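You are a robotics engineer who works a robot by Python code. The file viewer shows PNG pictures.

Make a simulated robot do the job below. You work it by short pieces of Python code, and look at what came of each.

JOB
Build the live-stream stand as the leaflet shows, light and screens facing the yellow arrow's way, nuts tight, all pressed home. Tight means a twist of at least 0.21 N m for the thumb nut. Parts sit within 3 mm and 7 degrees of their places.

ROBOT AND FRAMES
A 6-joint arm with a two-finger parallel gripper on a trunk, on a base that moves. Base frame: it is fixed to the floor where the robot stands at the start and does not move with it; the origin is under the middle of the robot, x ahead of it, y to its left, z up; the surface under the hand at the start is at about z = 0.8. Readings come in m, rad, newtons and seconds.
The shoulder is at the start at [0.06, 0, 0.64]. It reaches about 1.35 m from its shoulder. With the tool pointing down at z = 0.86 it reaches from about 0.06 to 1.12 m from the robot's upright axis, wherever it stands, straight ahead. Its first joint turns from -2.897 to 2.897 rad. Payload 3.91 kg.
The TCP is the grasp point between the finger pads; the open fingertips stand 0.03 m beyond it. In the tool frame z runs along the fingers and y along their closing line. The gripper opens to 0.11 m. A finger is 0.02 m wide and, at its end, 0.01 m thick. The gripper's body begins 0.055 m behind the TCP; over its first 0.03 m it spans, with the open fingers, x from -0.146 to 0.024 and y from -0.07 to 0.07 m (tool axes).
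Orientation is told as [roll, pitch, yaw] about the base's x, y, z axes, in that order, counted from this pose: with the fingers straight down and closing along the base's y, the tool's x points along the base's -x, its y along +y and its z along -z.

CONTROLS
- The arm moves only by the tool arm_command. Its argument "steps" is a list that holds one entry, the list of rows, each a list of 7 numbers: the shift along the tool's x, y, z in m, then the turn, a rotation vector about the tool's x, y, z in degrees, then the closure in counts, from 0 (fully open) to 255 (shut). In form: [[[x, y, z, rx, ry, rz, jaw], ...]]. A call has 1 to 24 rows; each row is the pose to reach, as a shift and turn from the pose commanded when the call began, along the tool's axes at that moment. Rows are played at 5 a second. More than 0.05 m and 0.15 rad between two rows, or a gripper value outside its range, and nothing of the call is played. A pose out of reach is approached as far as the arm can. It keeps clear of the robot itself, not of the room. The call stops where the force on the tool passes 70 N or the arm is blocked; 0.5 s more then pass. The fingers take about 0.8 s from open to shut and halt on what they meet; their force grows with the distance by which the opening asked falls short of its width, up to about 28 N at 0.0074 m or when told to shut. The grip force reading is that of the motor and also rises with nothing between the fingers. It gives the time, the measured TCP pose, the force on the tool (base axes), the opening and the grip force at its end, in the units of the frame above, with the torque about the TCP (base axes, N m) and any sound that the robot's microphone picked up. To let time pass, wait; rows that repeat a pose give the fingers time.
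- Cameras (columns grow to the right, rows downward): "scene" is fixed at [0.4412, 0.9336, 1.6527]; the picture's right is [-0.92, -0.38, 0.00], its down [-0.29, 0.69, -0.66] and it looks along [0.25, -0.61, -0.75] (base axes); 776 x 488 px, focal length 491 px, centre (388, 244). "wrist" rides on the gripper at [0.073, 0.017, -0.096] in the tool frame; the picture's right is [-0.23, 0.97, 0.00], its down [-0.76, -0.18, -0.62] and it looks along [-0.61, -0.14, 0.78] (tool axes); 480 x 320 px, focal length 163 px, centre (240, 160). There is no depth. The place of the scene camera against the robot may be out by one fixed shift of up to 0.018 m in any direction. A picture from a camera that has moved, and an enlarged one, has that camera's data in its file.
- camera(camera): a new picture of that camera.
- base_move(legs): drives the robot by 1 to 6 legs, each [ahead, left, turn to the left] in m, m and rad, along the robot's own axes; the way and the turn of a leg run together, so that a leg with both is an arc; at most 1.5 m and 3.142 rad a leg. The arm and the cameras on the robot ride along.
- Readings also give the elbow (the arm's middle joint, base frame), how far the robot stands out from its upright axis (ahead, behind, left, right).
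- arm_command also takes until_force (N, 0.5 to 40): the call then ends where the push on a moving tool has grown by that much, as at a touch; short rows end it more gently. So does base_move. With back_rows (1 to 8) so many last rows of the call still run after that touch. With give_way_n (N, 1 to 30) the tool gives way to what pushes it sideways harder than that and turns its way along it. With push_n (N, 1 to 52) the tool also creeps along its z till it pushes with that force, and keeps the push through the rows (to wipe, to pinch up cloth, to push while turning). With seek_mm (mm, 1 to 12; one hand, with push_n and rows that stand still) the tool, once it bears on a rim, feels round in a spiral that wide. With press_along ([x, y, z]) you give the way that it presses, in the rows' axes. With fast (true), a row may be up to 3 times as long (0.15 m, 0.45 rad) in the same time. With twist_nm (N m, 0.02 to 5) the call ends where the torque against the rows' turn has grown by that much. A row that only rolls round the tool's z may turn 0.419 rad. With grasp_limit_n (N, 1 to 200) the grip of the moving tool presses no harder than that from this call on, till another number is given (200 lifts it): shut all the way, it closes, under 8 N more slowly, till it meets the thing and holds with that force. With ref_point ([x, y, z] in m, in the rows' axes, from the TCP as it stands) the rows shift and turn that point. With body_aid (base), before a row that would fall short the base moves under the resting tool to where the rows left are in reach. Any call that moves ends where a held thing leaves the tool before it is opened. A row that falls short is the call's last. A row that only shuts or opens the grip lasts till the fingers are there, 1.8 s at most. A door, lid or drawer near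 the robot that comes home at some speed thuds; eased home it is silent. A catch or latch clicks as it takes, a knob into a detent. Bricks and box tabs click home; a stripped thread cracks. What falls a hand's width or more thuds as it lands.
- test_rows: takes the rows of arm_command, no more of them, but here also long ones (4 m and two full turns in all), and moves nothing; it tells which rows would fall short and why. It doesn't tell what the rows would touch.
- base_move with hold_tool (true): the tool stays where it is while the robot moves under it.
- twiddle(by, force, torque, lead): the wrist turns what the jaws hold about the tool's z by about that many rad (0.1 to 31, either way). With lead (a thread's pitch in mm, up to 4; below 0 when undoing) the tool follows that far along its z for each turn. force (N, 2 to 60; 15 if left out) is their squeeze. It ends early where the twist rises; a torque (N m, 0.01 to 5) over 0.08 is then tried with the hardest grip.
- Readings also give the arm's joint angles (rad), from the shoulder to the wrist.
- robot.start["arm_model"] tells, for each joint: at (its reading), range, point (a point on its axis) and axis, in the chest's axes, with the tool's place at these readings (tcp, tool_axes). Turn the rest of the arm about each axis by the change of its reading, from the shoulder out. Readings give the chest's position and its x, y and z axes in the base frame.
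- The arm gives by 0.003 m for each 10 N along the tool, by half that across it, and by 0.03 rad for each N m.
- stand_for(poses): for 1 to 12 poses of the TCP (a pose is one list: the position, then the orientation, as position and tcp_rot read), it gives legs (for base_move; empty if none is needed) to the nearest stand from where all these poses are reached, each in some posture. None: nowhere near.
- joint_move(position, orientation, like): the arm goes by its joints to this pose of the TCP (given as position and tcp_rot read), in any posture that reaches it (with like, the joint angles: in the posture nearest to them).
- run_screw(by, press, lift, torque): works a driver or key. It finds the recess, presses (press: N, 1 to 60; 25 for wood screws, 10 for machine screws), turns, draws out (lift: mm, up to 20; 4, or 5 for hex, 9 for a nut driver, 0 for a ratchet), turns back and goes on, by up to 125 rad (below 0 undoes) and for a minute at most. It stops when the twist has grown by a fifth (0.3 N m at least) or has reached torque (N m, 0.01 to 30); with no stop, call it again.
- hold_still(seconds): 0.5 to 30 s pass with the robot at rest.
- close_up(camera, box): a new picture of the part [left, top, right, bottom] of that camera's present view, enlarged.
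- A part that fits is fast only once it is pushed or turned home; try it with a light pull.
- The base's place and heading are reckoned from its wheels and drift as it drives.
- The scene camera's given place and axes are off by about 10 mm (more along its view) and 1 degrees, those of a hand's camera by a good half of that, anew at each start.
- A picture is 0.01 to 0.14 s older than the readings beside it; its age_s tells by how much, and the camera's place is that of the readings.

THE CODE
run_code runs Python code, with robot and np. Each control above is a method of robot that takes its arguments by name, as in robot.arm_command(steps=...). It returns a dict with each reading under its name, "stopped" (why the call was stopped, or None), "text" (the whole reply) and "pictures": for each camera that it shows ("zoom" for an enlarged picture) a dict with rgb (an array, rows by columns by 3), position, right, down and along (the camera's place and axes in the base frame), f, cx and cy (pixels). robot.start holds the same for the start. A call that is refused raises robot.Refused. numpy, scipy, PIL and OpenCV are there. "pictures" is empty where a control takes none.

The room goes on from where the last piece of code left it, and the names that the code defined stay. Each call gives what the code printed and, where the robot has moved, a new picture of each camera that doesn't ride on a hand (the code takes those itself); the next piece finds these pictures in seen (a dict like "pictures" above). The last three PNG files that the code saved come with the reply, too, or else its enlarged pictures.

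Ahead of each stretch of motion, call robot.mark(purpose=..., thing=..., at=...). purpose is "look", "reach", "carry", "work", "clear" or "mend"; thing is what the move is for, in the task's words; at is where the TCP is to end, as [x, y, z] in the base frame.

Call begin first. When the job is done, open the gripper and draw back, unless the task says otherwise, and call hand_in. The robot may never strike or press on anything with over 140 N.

Request:
begin()

```text
The code runs in /workdir/runs/start0.
t: 0.0
position: [0.4429, 0.2002, 1.136]
tcp_rot: [0.0, 0.002, -0.001]
force: [-0.4, 0.0, -1.1]
wrist_torque: [-0.01, -0.02, 0.0]
gripper_width: 0.1098
finger_force: 0.1
joint angles: [-0.485, -0.257, 0.0, 1.696, 0.0, 1.702, 0.485]
elbow: [-0.0349, -0.0502, 1.2236]
robot x, y, heading: [0.0013, 0.0004, 0.002]
stands out: [0.591, 0.305, 0.305, 0.305]
chest position: [0.0608, 0.0005, 0.6395]
chest axes: [[1.0, 0.0, -0.0016], [0.0, 1.0, -0.0004], [0.0016, 0.0004, 1.0]]
at 0 s; pictures: scene
```

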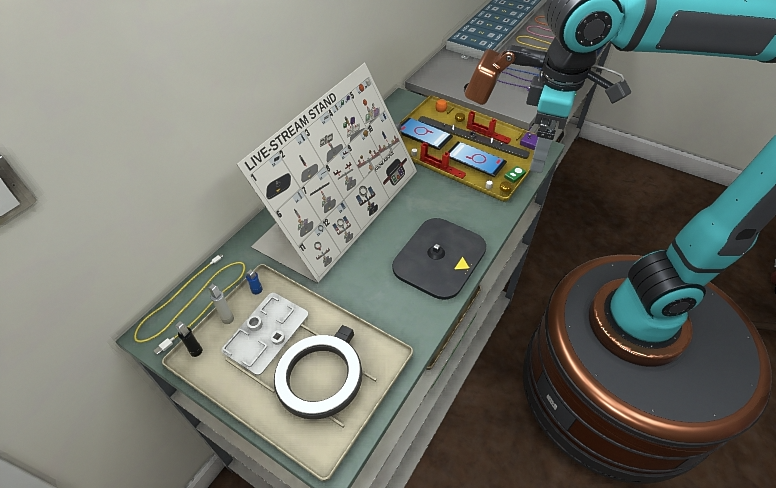

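```python
from PIL import Image
import json
print({k:(v if k!='pictures' else None) for k,v in robot.start.items()})
def save(p,name,scale=1):
    im=Image.fromarray(np.asarray(p['rgb']).astype('uint8'))
    if scale!=1: im=im.resize((int(im.width*scale),int(im.height*scale)),Image.LANCZOS)
    im.save(name)
r=robot.close_up(camera='scene',box=[230,55,430,290])
print(r['pictures']['zoom']['rgb'].shape, {k:v for k,v in r['pictures']['zoom'].items() if k!='rgb'})
save(r['pictures']['zoom'],'a.png')
r=robot.close_up(camera='scene',box=[390,85,560,210]);save(r['pictures']['zoom'],'b.png')
r=robot.close_up(camera='scene',box=[140,250,420,480]);save(r['pictures']['zoom'],'c.png')
```

```text
{'stopped': None, 'text': 't: 0.0\nposition: [0.4429, 0.2002, 1.136]\ntcp_rot: [0.0, 0.002, -0.001]\nforce: [-0.4, 0.0, -1.1]\nwrist_torque: [-0.01, -0.02, 0.0]\ngripper_width: 0.1098\nfinger_force: 0.1\njoint angles: [-0.485, -0.257, 0.0, 1.696, 0.0, 1.702, 0.485]\nelbow: [-0.0349, -0.0502, 1.2236]\nrobot x, y, heading: [0.0013, 0.0004, 0.002]\nstands out: [0.591, 0.305, 0.305, 0.305]\nchest position: [0.0608, 0.0005, 0.6395]\nchest axes: [[1.0, 0.0, -0.0016], [0.0, 1.0, -0.0004], [0.0016, 0.0004, 1.0]]', 't': 0.0, 'position': [0.4429, 0.2002, 1.136], 'tcp_rot': [0.0, 0.002, -0.001], 'force': [-0.4, 0.0, -1.1], 'wrist_torque': [-0.01, -0.02, 0.0], 'gripper_width': 0.1098, 'finger_force': 0.1, 'joint angles': [-0.485, -0.257, 0.0, 1.696, 0.0, 1.702, 0.485], 'elbow': [-0.0349, -0.0502, 1.2236], 'robot x, y, heading': [0.0013, 0.0004, 0.002], 'stands out': [0.591, 0.305, 0.305, 0.305], 'chest position': [0.0608, 0.0005, 0.6395], 'chest axes': [[1.0, 0.0, -0.0016], [0.0, 1.0, -0.0004], [0.0016, 0.0004, 1.0]], 'pictures': None, 'arm_model': {'at': [-0.4845, -0.25726, 0.0, 1.69681, -0.00035, 1.70152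, 0.48433], 'range': [[-2.86234, 2.86234], [-1.46608, 2.05949], [0.0, 0.0], [0.03491, 2.56563], [-2.86234, 2.86234], [-2.00713, 2.00713], [-3.00197, 3.00197]], 'point': [[-0.0008, -0.0002, -0.1494], [-0.0011, -0.0002, 0.0006], [-0.0414, -0.0214, 0.1725], [-0.0959, -0.0499, 0.5855], [0.0522, 0.0281, 0.6545], [0.3786, 0.1999, 0.7038], [0.3787, 0.1999, 0.6338]], 'axis': [[0.0016, 0.0004, -1.0], [-0.4657, 0.8849, -0.0004], [0.0, 0.0, 0.0], [-0.4657, 0.8849, -0.0004], [0.8771, 0.4617, 0.1325], [-0.4657, 0.8849, -0.0008], [0.0023, 0.0003, -1.0]], 'slides': [False, False, False, False, False, False, False], 'tcp': [0.3791, 0.2, 0.4988], 'tool_axes': [[-1.0, 0.0, -0.0023], [0.0, 1.0, 0.0003], [0.0023, 0.0003, -1.0]]}}
(488, 776, 3) {'position': array([0.4412, 0.9336, 1.6527]), 'right': array([-0.9234, -0.3839,  0.    ]), 'down': array([-0.288 ,  0.6928, -0.6611]), 'along': array([ 0.2538, -0.6105, -0.7503]), 'f': 1019.8, 'cx': 508.4, 'cy': 392.5, 'age_s': 0.09}
at 0 s; pictures: a.png, b.png, c.png
```

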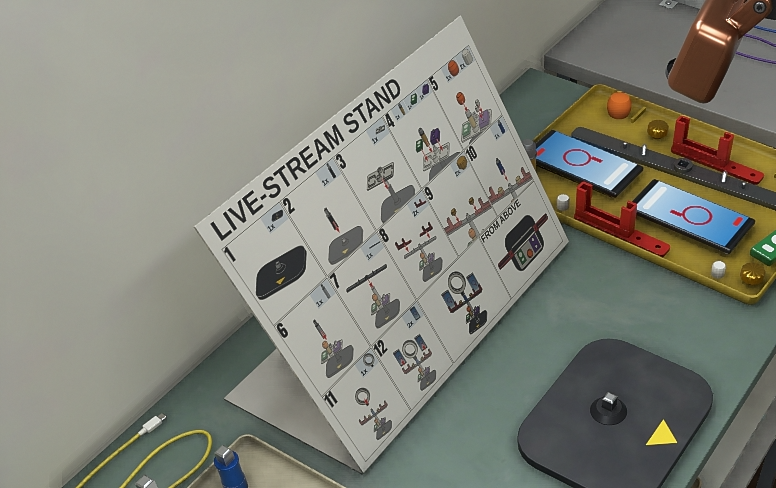

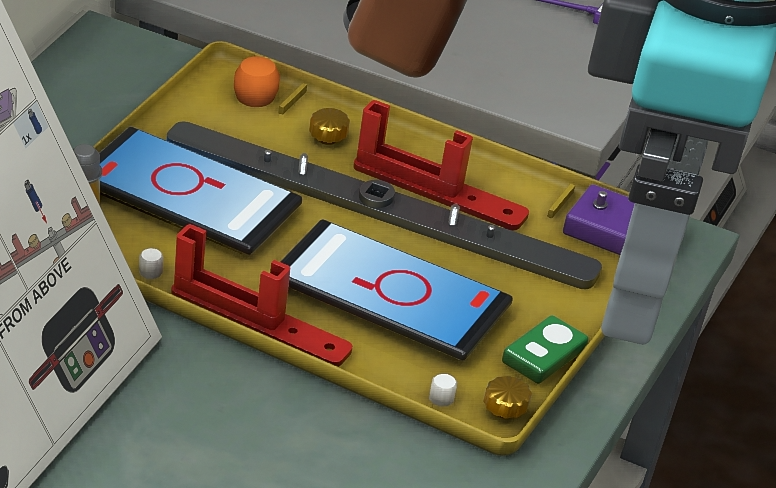

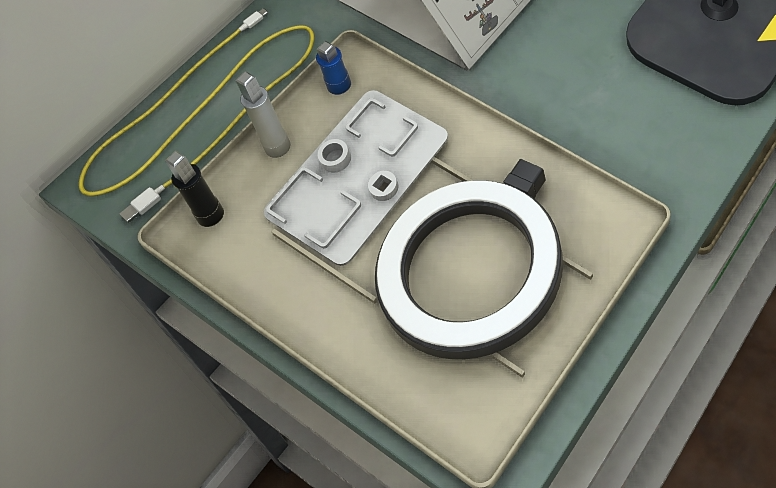

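```python
import cv2
S0=robot.camera(camera='scene')['pictures']['scene']
W0=robot.camera(camera='wrist')['pictures']['wrist']
print({k:v for k,v in W0.items() if k!='rgb'})
save(W0,'w.png',2)
def hires(cam,box,zoom=6,W=776,H=488):
    # mosaic
    l,t,r_,b=box
    tw,th=W/zoom,H/zoom
    out=np.zeros((int((b-t)*zoom),int((r_-l)*zoom),3),np.uint8)
    f0={'scene':491.,'wrist':163.}[cam]
    y=t
    while y<b:
        x=l
        while x<r_:
            xx=min(x,W-tw); yy=min(y,H-th)
            p=robot.close_up(camera=cam,box=[xx,yy,xx+tw,yy+th])['pictures']['zoom']
            s=p['f']/f0
            # pixel u_z = cx_z + s*(u-cx0)
            M=np.array([[zoom/s,0,(W/2-l)*zoom-p['cx']*zoom/s],[0,zoom/s,(H/2-t)*zoom-p['cy']*zoom/s]])
            w=cv2.warpAffine(np.asarray(p['rgb']).astype(np.uint8),M,(out.shape[1],out.shape[0]))
            m=cv2.warpAffine(np.ones(p['rgb'].shape[:2],np.uint8)*255,M,(out.shape[1],out.shape[0]))==255
            out[m]=w[m]
            x+=tw-2
        y+=th-2
    return out
L=hires('scene',[230,55,430,290])
src=(np.array([[237.5,163.5],[364.5,62.5],[416.5,171],[318,281]])-[230,55])*6
H_=cv2.getPerspectiveTransform(src.astype('f4'),np.array([[0,0],[2000,0],[2000,1400],[0,1400]],'f4'))
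LR=cv2.warpPerspective(L,H_,(2000,1400),flags=cv2.INTER_CUBIC)
Image.fromarray(LR).save('leaf.png')
```

```text
{'position': array([0.3703, 0.2183, 1.232 ]), 'right': array([ 2.276e-01,  9.738e-01, -9.000e-04]), 'down': array([ 0.7617, -0.1775,  0.6231]), 'along': array([ 0.6066, -0.1426, -0.7822]), 'f': 162.8, 'cx': 240.0, 'cy': 160.0, 'age_s': 0.081}
at 0 s; pictures: w.png, leaf.png
```

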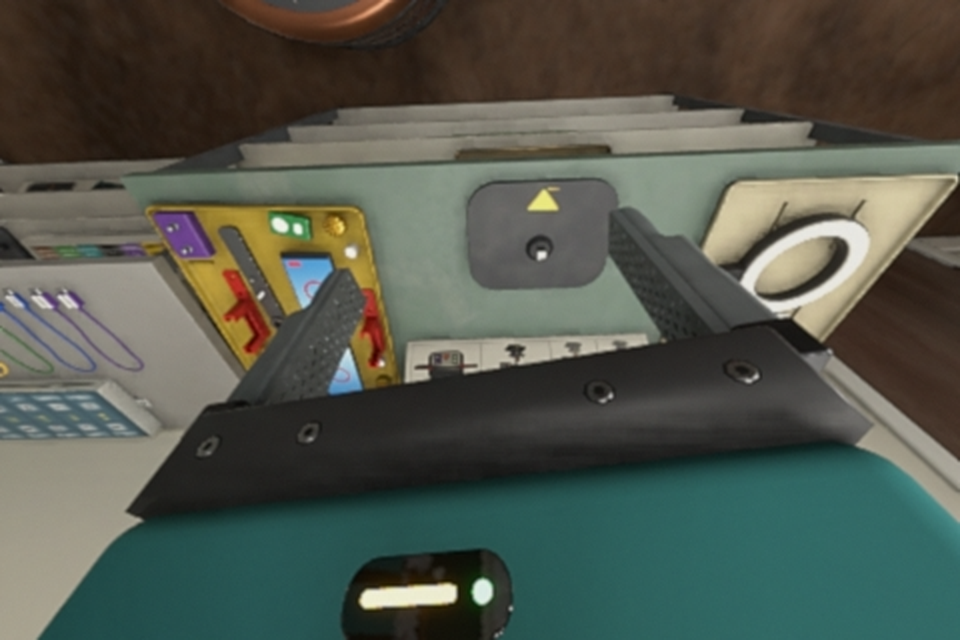

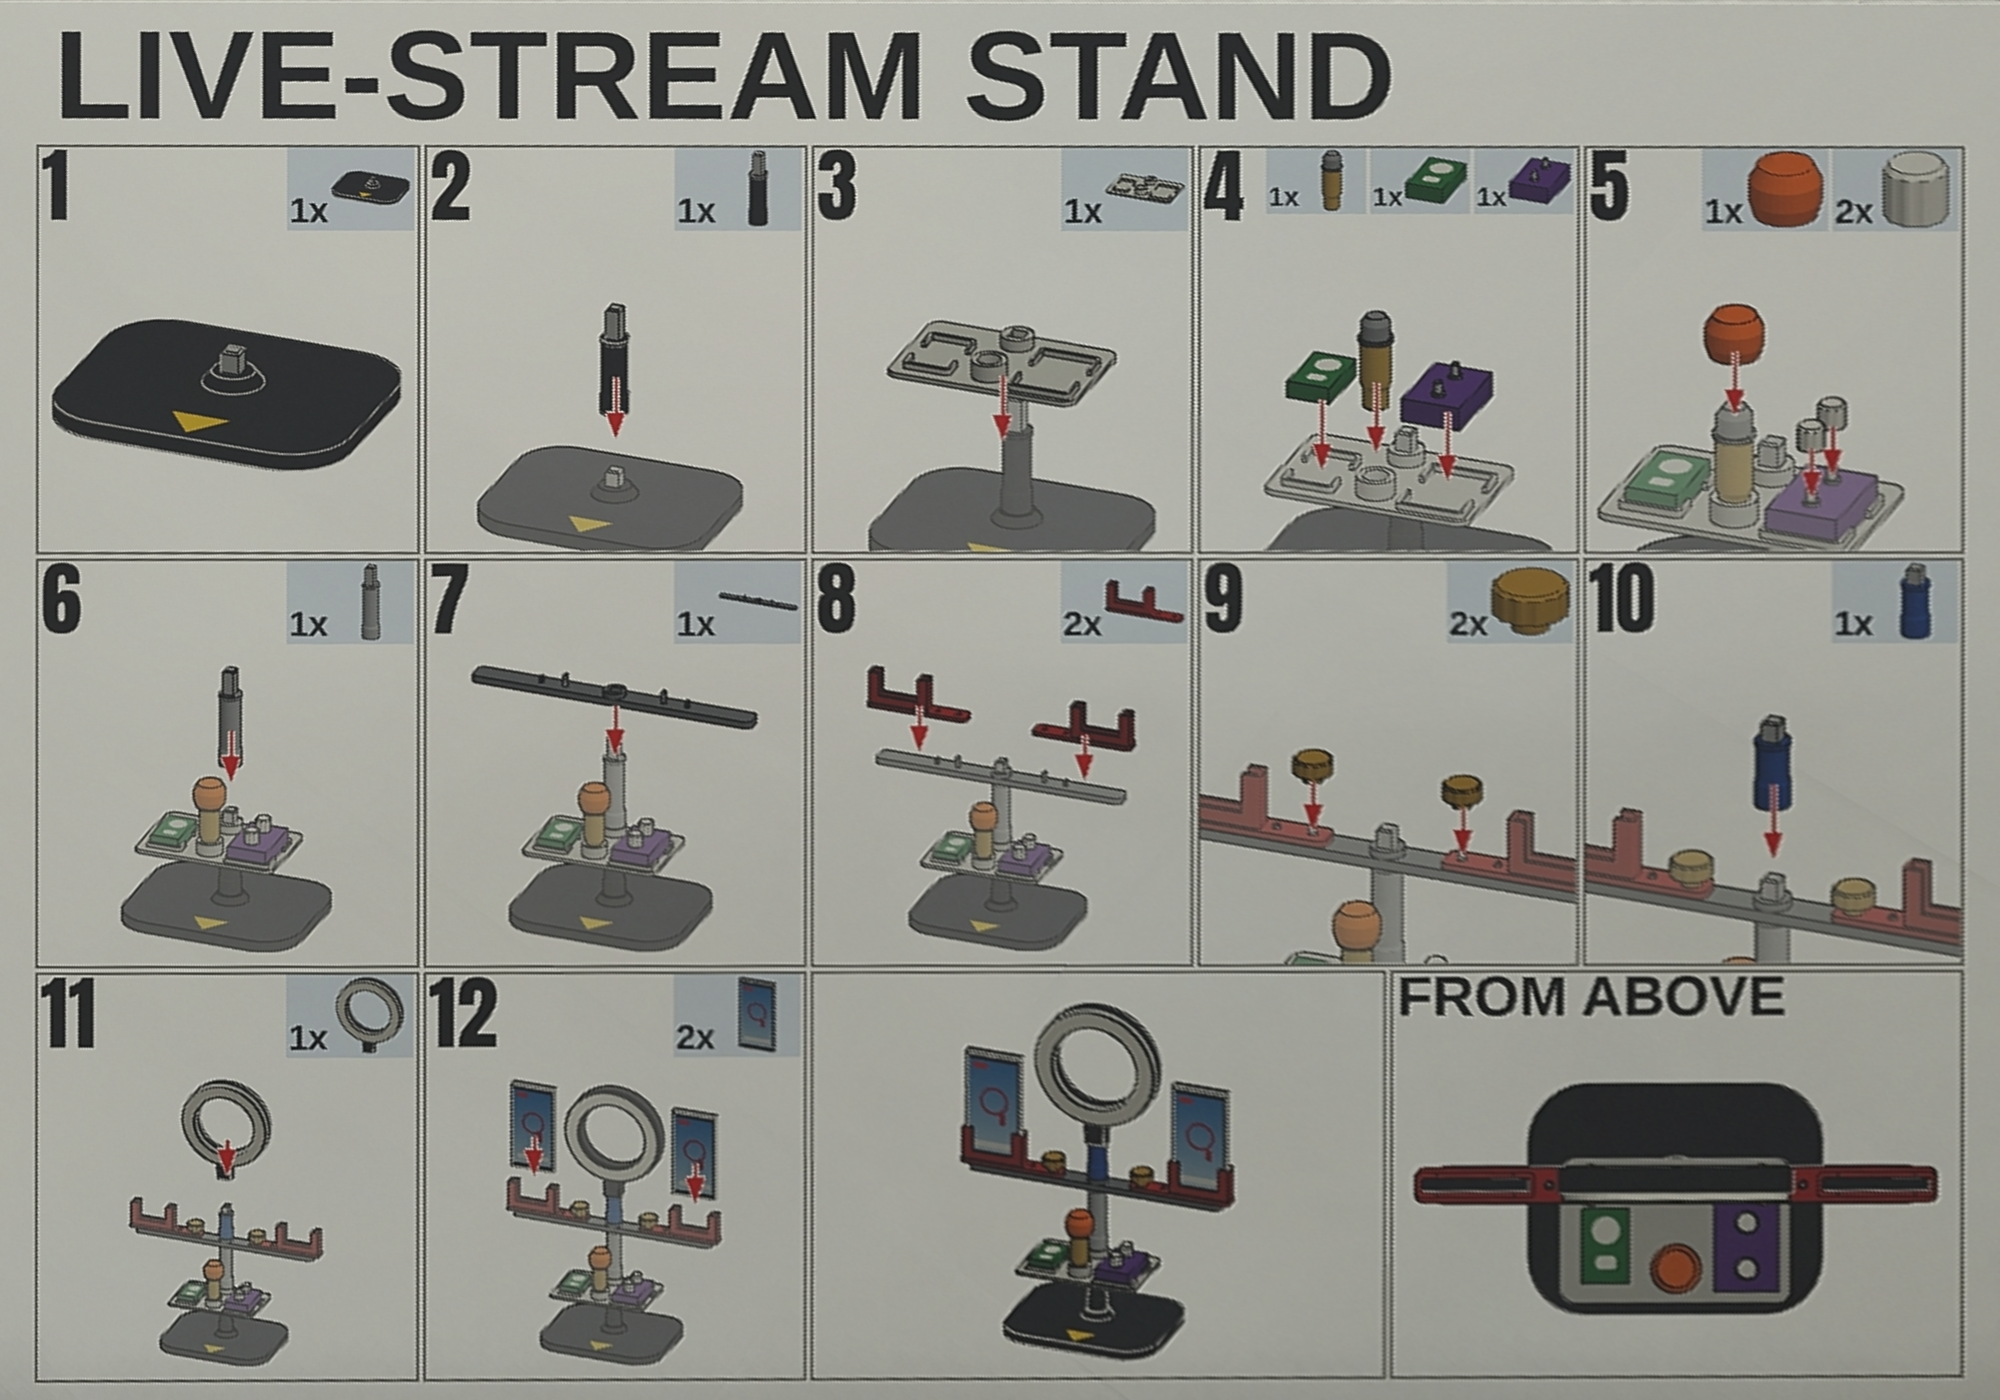

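```python
Image.fromarray(LR[140:560,800:2000]).resize((1920,672),Image.LANCZOS).save('a.png')
Image.fromarray(LR[960:1400,400:2000]).resize((2000,550),Image.LANCZOS).save('b.png')
T=hires('scene',[385,85,560,210],zoom=9)
Image.fromarray(T).save('c.png')
```

```text
at 0 s; pictures: a.png, b.png, c.png
```

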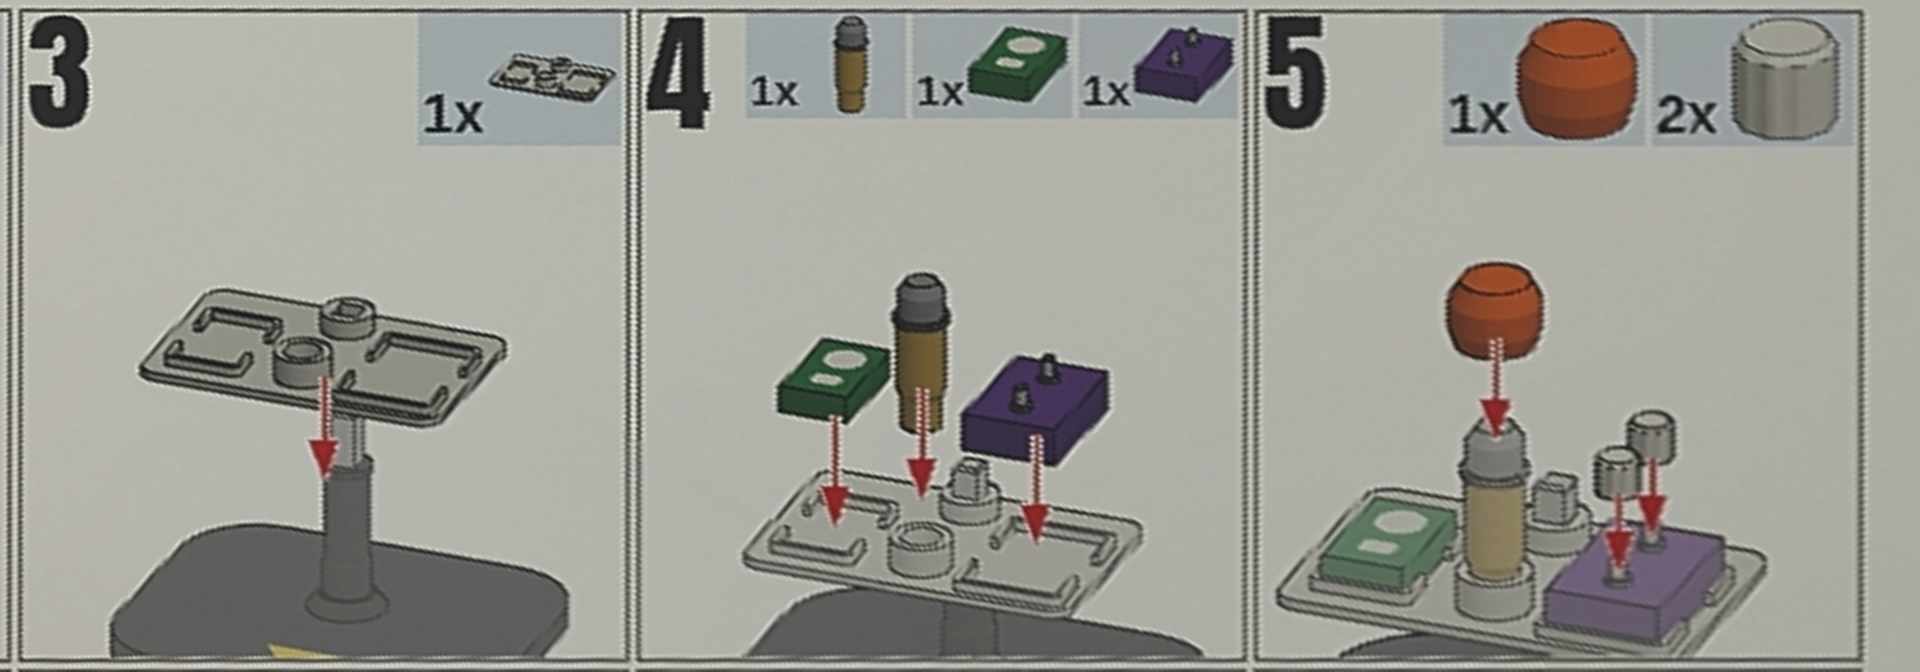

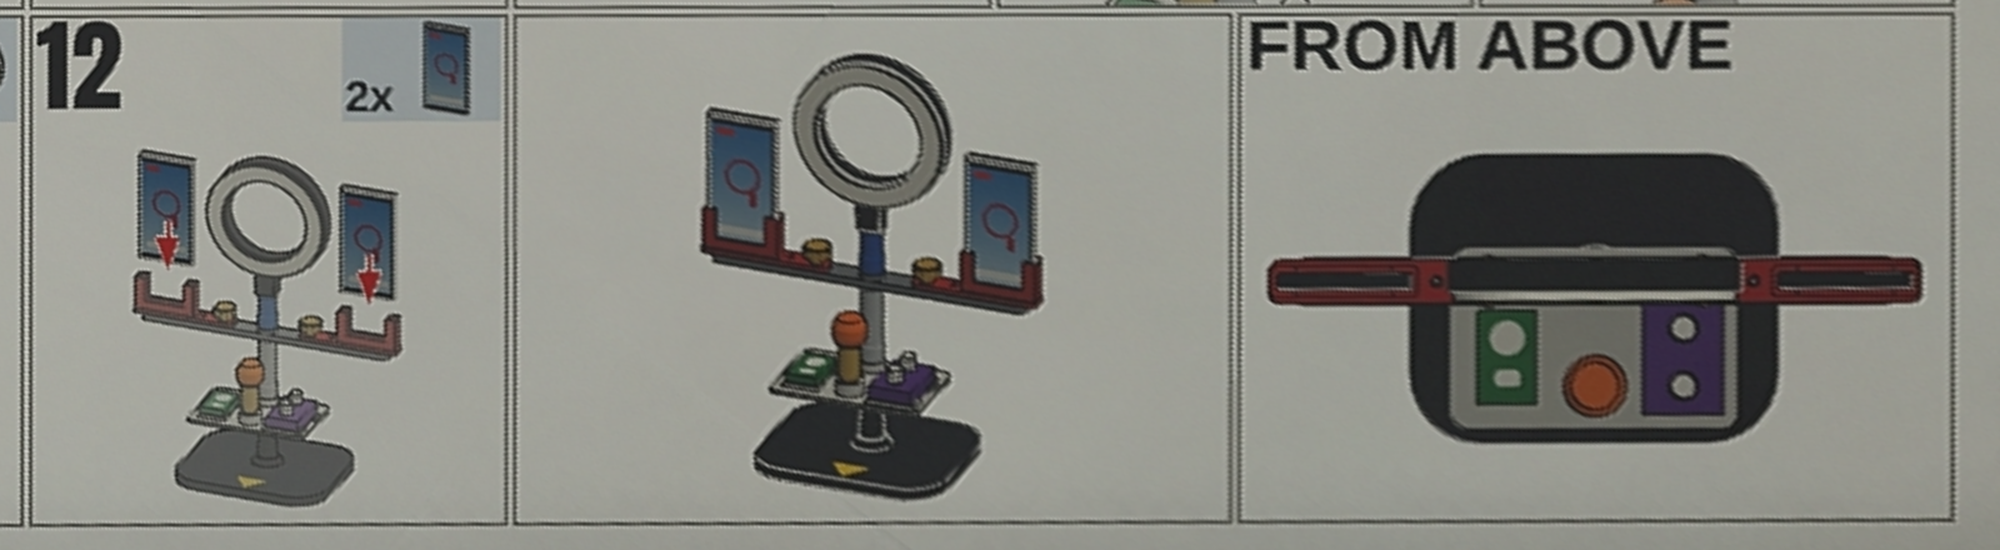

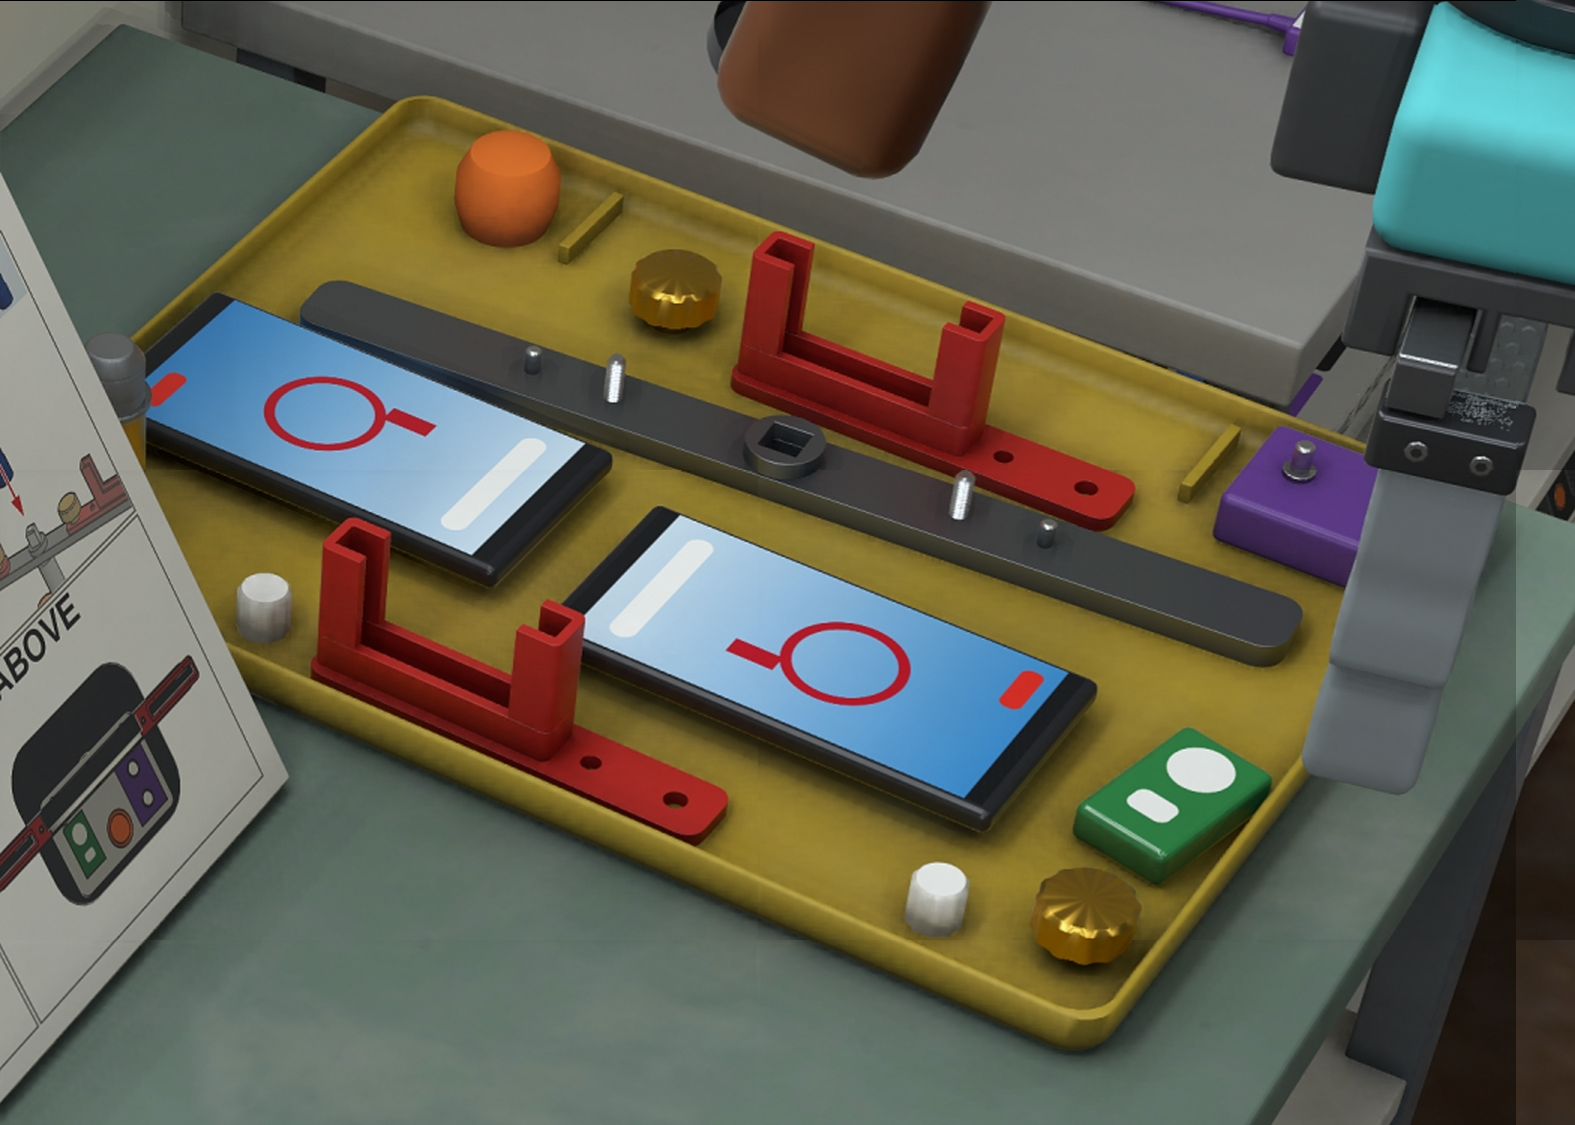

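```python
T2=hires('scene',[160,255,400,440],zoom=7)
Image.fromarray(T2).save('a.png')
T3=hires('scene',[385,205,500,310],zoom=8)
Image.fromarray(T3).save('b.png')
WW=hires('wrist',[40,60,480,210],zoom=4,W=480,H=320)
Image.fromarray(WW).save('c.png')
```

```text
at 0 s; pictures: a.png, b.png, c.png
```

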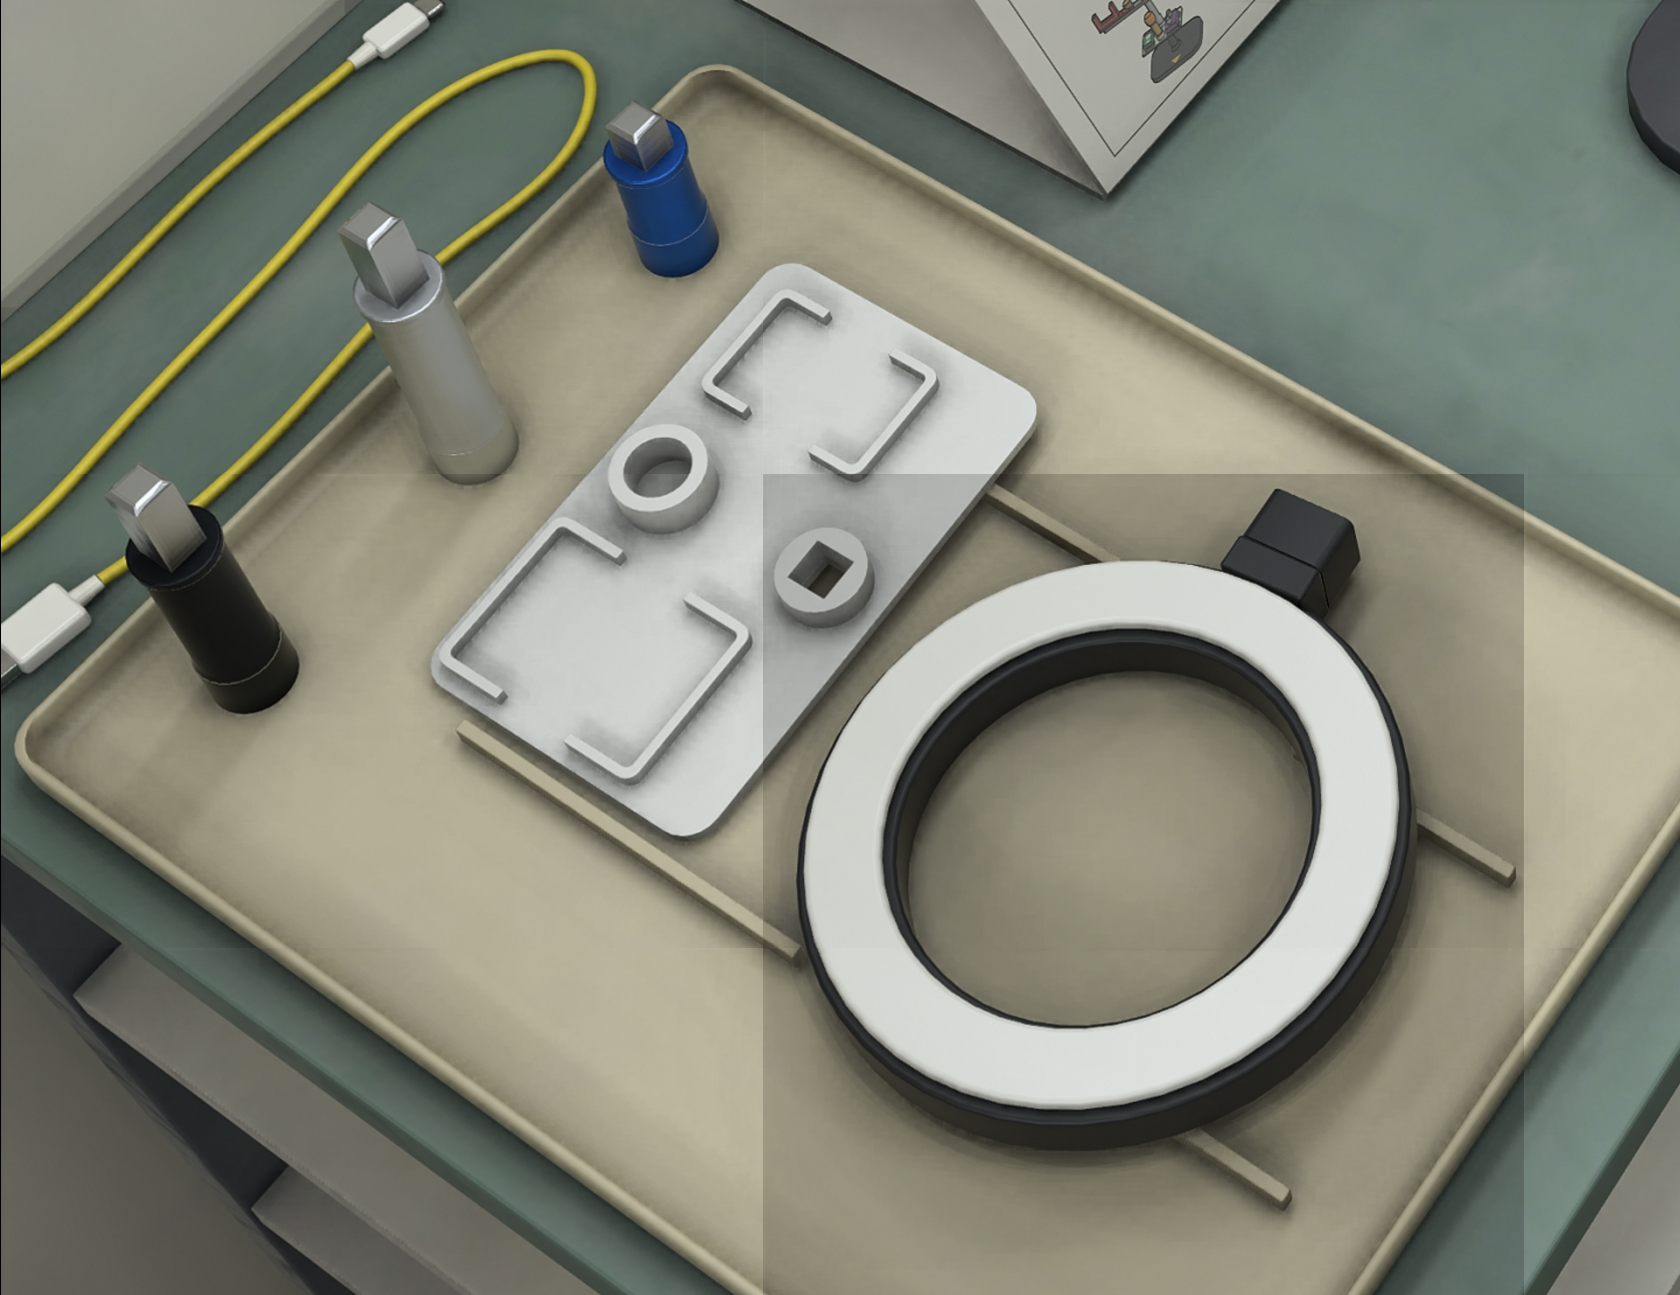

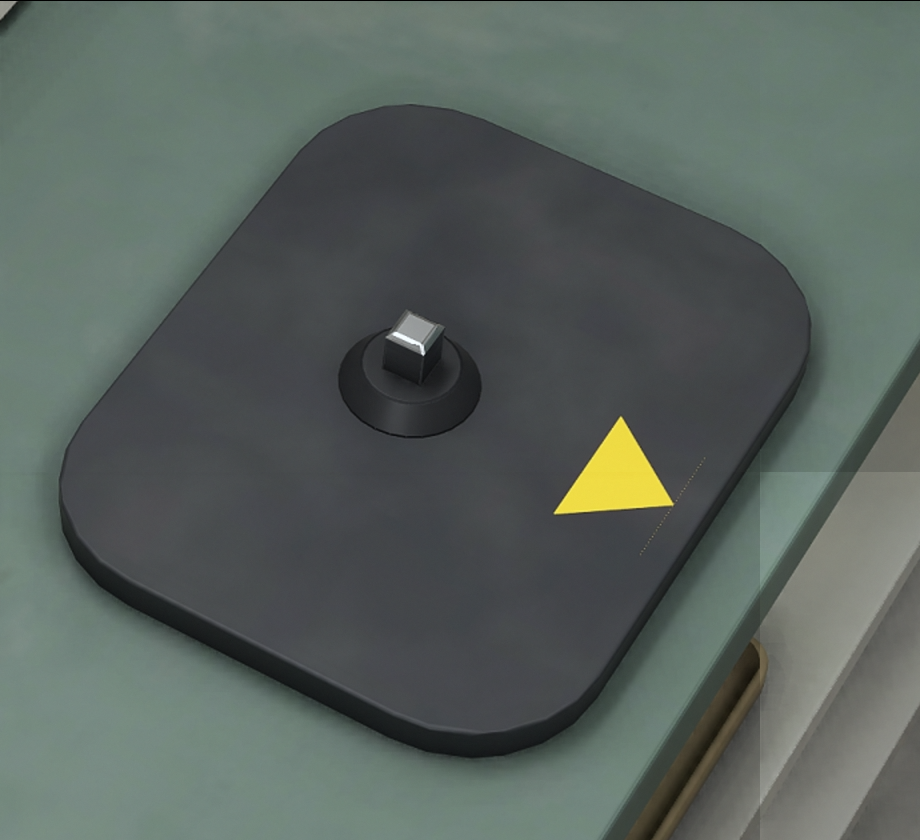

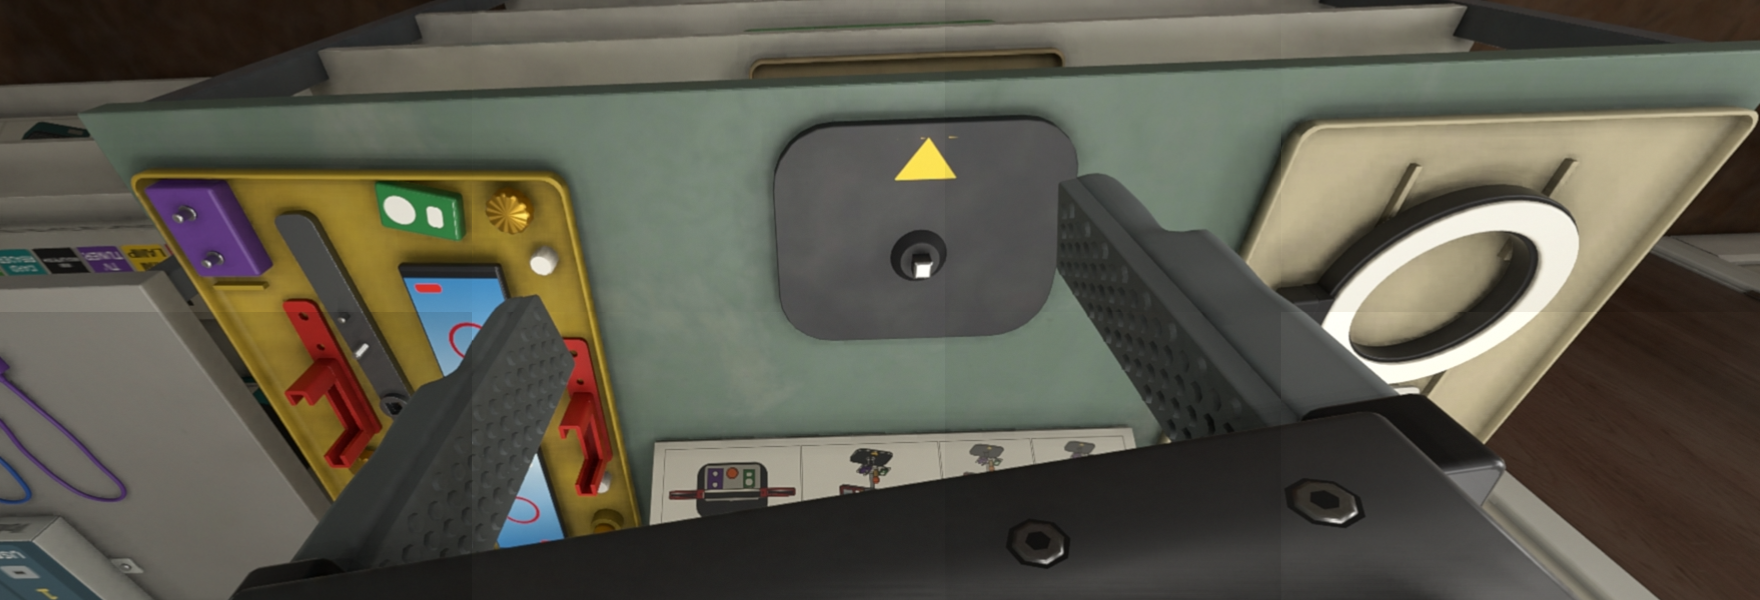

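```python
import time
from scipy.spatial.transform import Rotation as Rot
from scipy.optimize import least_squares
np.set_printoptions(precision=4,suppress=True,linewidth=150)
def camof(p):
    R=np.array([p['right'],p['down'],p['along']]).T
    U,_,Vt=np.linalg.svd(R);R=U@Vt
    return dict(p=np.array(p['position'],float),R=R,f=float(p['f']),cx=float(p['cx']),cy=float(p['cy']))
def ray(c,uv):
    d=c['R']@np.array([(uv[0]-c['cx'])/c['f'],(uv[1]-c['cy'])/c['f'],1]);return d/np.linalg.norm(d)
def onz(c,uv,z):
    d=ray(c,uv);return c['p']+d*(z-c['p'][2])/d[2]
def proj(c,P):
    q=(np.asarray(P,float)-c['p'])@c['R']
    return np.stack([c['cx']+c['f']*q[...,0]/q[...,2],c['cy']+c['f']*q[...,1]/q[...,2]],-1)
def tri(obs):
    A=np.zeros((3,3));b=np.zeros(3)
    for c,uv in obs:
        d=ray(c,uv);M=np.eye(3)-np.outer(d,d);A+=M;b+=M@c['p']
    P=np.linalg.solve(A,b)
    e=[np.linalg.norm(np.cross(P-c['p'],ray(c,uv))) for c,uv in obs]
    return P,np.array(e)
cs=camof(S0);cw=camof(W0)
print(cs,cw)
s1=lambda u,v:(385+u/9,85+v/9)
s2=lambda u,v:(160+u/7,255+v/7)
s3=lambda u,v:(385+u/8,205+v/8)
w1=lambda u,v:(40+u/4,60+v/4)
pairs={'stud':(s3(417,329),w1(922,269)),'tip':(s3(674,505),w1(928,138)),'a1':(s3(621,417),w1(895,180)),'a2':(s3(554,514),w1(956,178)),
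'knob':(s1(938,882),w1(542,262)),'nut':(s1(1088,895),w1(507,214)),'rem':(s1(1201,769),w1(399,210)),'red':(s1(1021,690),w1(428,288)),'bar':(s1(786,437),w1(394,405)),'rib':(s2(1510,872),w1(1415,165)),'rib2':(s2(1286,1195),w1(1570,161))}
for k,(a,b) in pairs.items(): print(k,*tri([(cs,a),(cw,b)]))
for n,uv in dict(tl=(237.5,163.5),tr=(364.5,62.5),br=(416.5,171),bl=(318,281)).items(): print(n,onz(cs,uv,0.8),ray(cs,uv))
```

```text
{'p': array([0.4412, 0.9336, 1.6527]), 'R': array([[-0.9234, -0.288 ,  0.2538],
       [-0.3839,  0.6928, -0.6105],
       [-0.    , -0.6611, -0.7503]]), 'f': 491.1, 'cx': 388.0, 'cy': 244.0} {'p': array([0.3703, 0.2183, 1.232 ]), 'R': array([[ 0.2276,  0.7617,  0.6066],
       [ 0.9737, -0.1775, -0.1425],
       [-0.0009,  0.6231, -0.7821]]), 'f': 162.8, 'cx': 240.0, 'cy': 160.0}
stud [0.6001 0.247  0.8405] [0.0147 0.0147]
tip [0.52   0.2631 0.8251] [0.0135 0.0135]
a1 [0.5419 0.2395 0.8242] [0.014 0.014]
a2 [0.5493 0.2778 0.8233] [0.0135 0.0135]
knob [ 0.5475 -0.0114  0.8245] [0.0188 0.0188]
nut [ 0.506  -0.0083  0.8384] [0.0183 0.0183]
rem [ 0.4895 -0.0783  0.8333] [0.0187 0.0187]
red [ 0.5487 -0.1062  0.8194] [0.0186 0.0186]
bar [ 0.6563 -0.2302  0.791 ] [0.0195 0.0195]
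rib [0.6089 0.5685 0.8126] [0.0102 0.0102]
rib2 [0.6278 0.666  0.8107] [0.0085 0.0085]
tl [1.2169 0.1281 0.8   ] [ 0.5516 -0.5728 -0.6063]
tr [ 1.1228 -0.4958  0.8   ] [ 0.379  -0.7947 -0.4741]
br [ 0.759  -0.0286  0.8   ] [ 0.24   -0.7265 -0.6439]
bl [0.8288 0.3969 0.8   ] [ 0.3591 -0.4971 -0.7899]
at 0 s; pictures: none, as the robot has not moved
```

```python
import pickle,os
R0=np.diag([-1.,1,-1])
def Rof(rpy): return Rot.from_euler('xyz',rpy).as_matrix()@R0
def rpyof(R): return Rot.from_matrix(R@R0.T).as_euler('xyz')
last=robot.start
print(Rof(last['tcp_rot']))
# nominal mount
Rt=Rof(last['tcp_rot']);pt=np.array(last['position'])
print(Rt.T@(cw['p']-pt), Rt.T@cw['R'])
G=hires('scene',[460,30,640,185],zoom=7)
Image.fromarray(G).save('a.png')
for y in (-0.055,0.055):
  for x in (-0.01,0.01):
    P=pt+Rt@[x,y,0.03]
    print(x,y,(proj(cs,P)-[460,30])*7,(proj(cw,P)-[40,60])*4)
r=robot.close_up(camera='wrist',box=[290,90,370,143.3]);print({k:v for k,v in r['pictures']['zoom'].items() if k!='rgb'},r['pictures']['zoom']['rgb'].shape)
print(r['text'])
save(r['pictures']['zoom'],'b.png',2)
r=robot.close_up(camera='wrist',box=[130,120,210,173.3]);save(r['pictures']['zoom'],'c.png',2)
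```

```text
[[-1.     0.001 -0.002]
 [ 0.001  1.     0.   ]
 [ 0.002  0.    -1.   ]]
[ 0.0728  0.018  -0.0959] [[-0.2267 -0.7607 -0.6083]
 [ 0.974  -0.1767 -0.1419]
 [ 0.0005 -0.6246  0.7809]]
-0.01 -0.055 [618.1269 775.0551] [585.8383 388.8773]
0.01 -0.055 [695.943  793.1125] [547.9946 320.4953]
-0.01 0.055 [ 533.2847 1032.9325] [1049.0222  299.3934]
0.01 0.055 [ 616.9256 1054.0694] [1049.6124  214.5814]
{'position': array([0.3703, 0.2183, 1.232 ]), 'right': array([ 0.2276,  0.9738, -0.0009]), 'down': array([ 0.7617, -0.1775,  0.6231]), 'along': array([ 0.6066, -0.1426, -0.7822]), 'f': 977.0, 'cx': -300.0, 'cy': 420.1, 'age_s': 0.081} (320, 480, 3)
6.00 times; it has an f, cx and cy of its own
at 0 s; pictures: a.png, b.png, c.png
```

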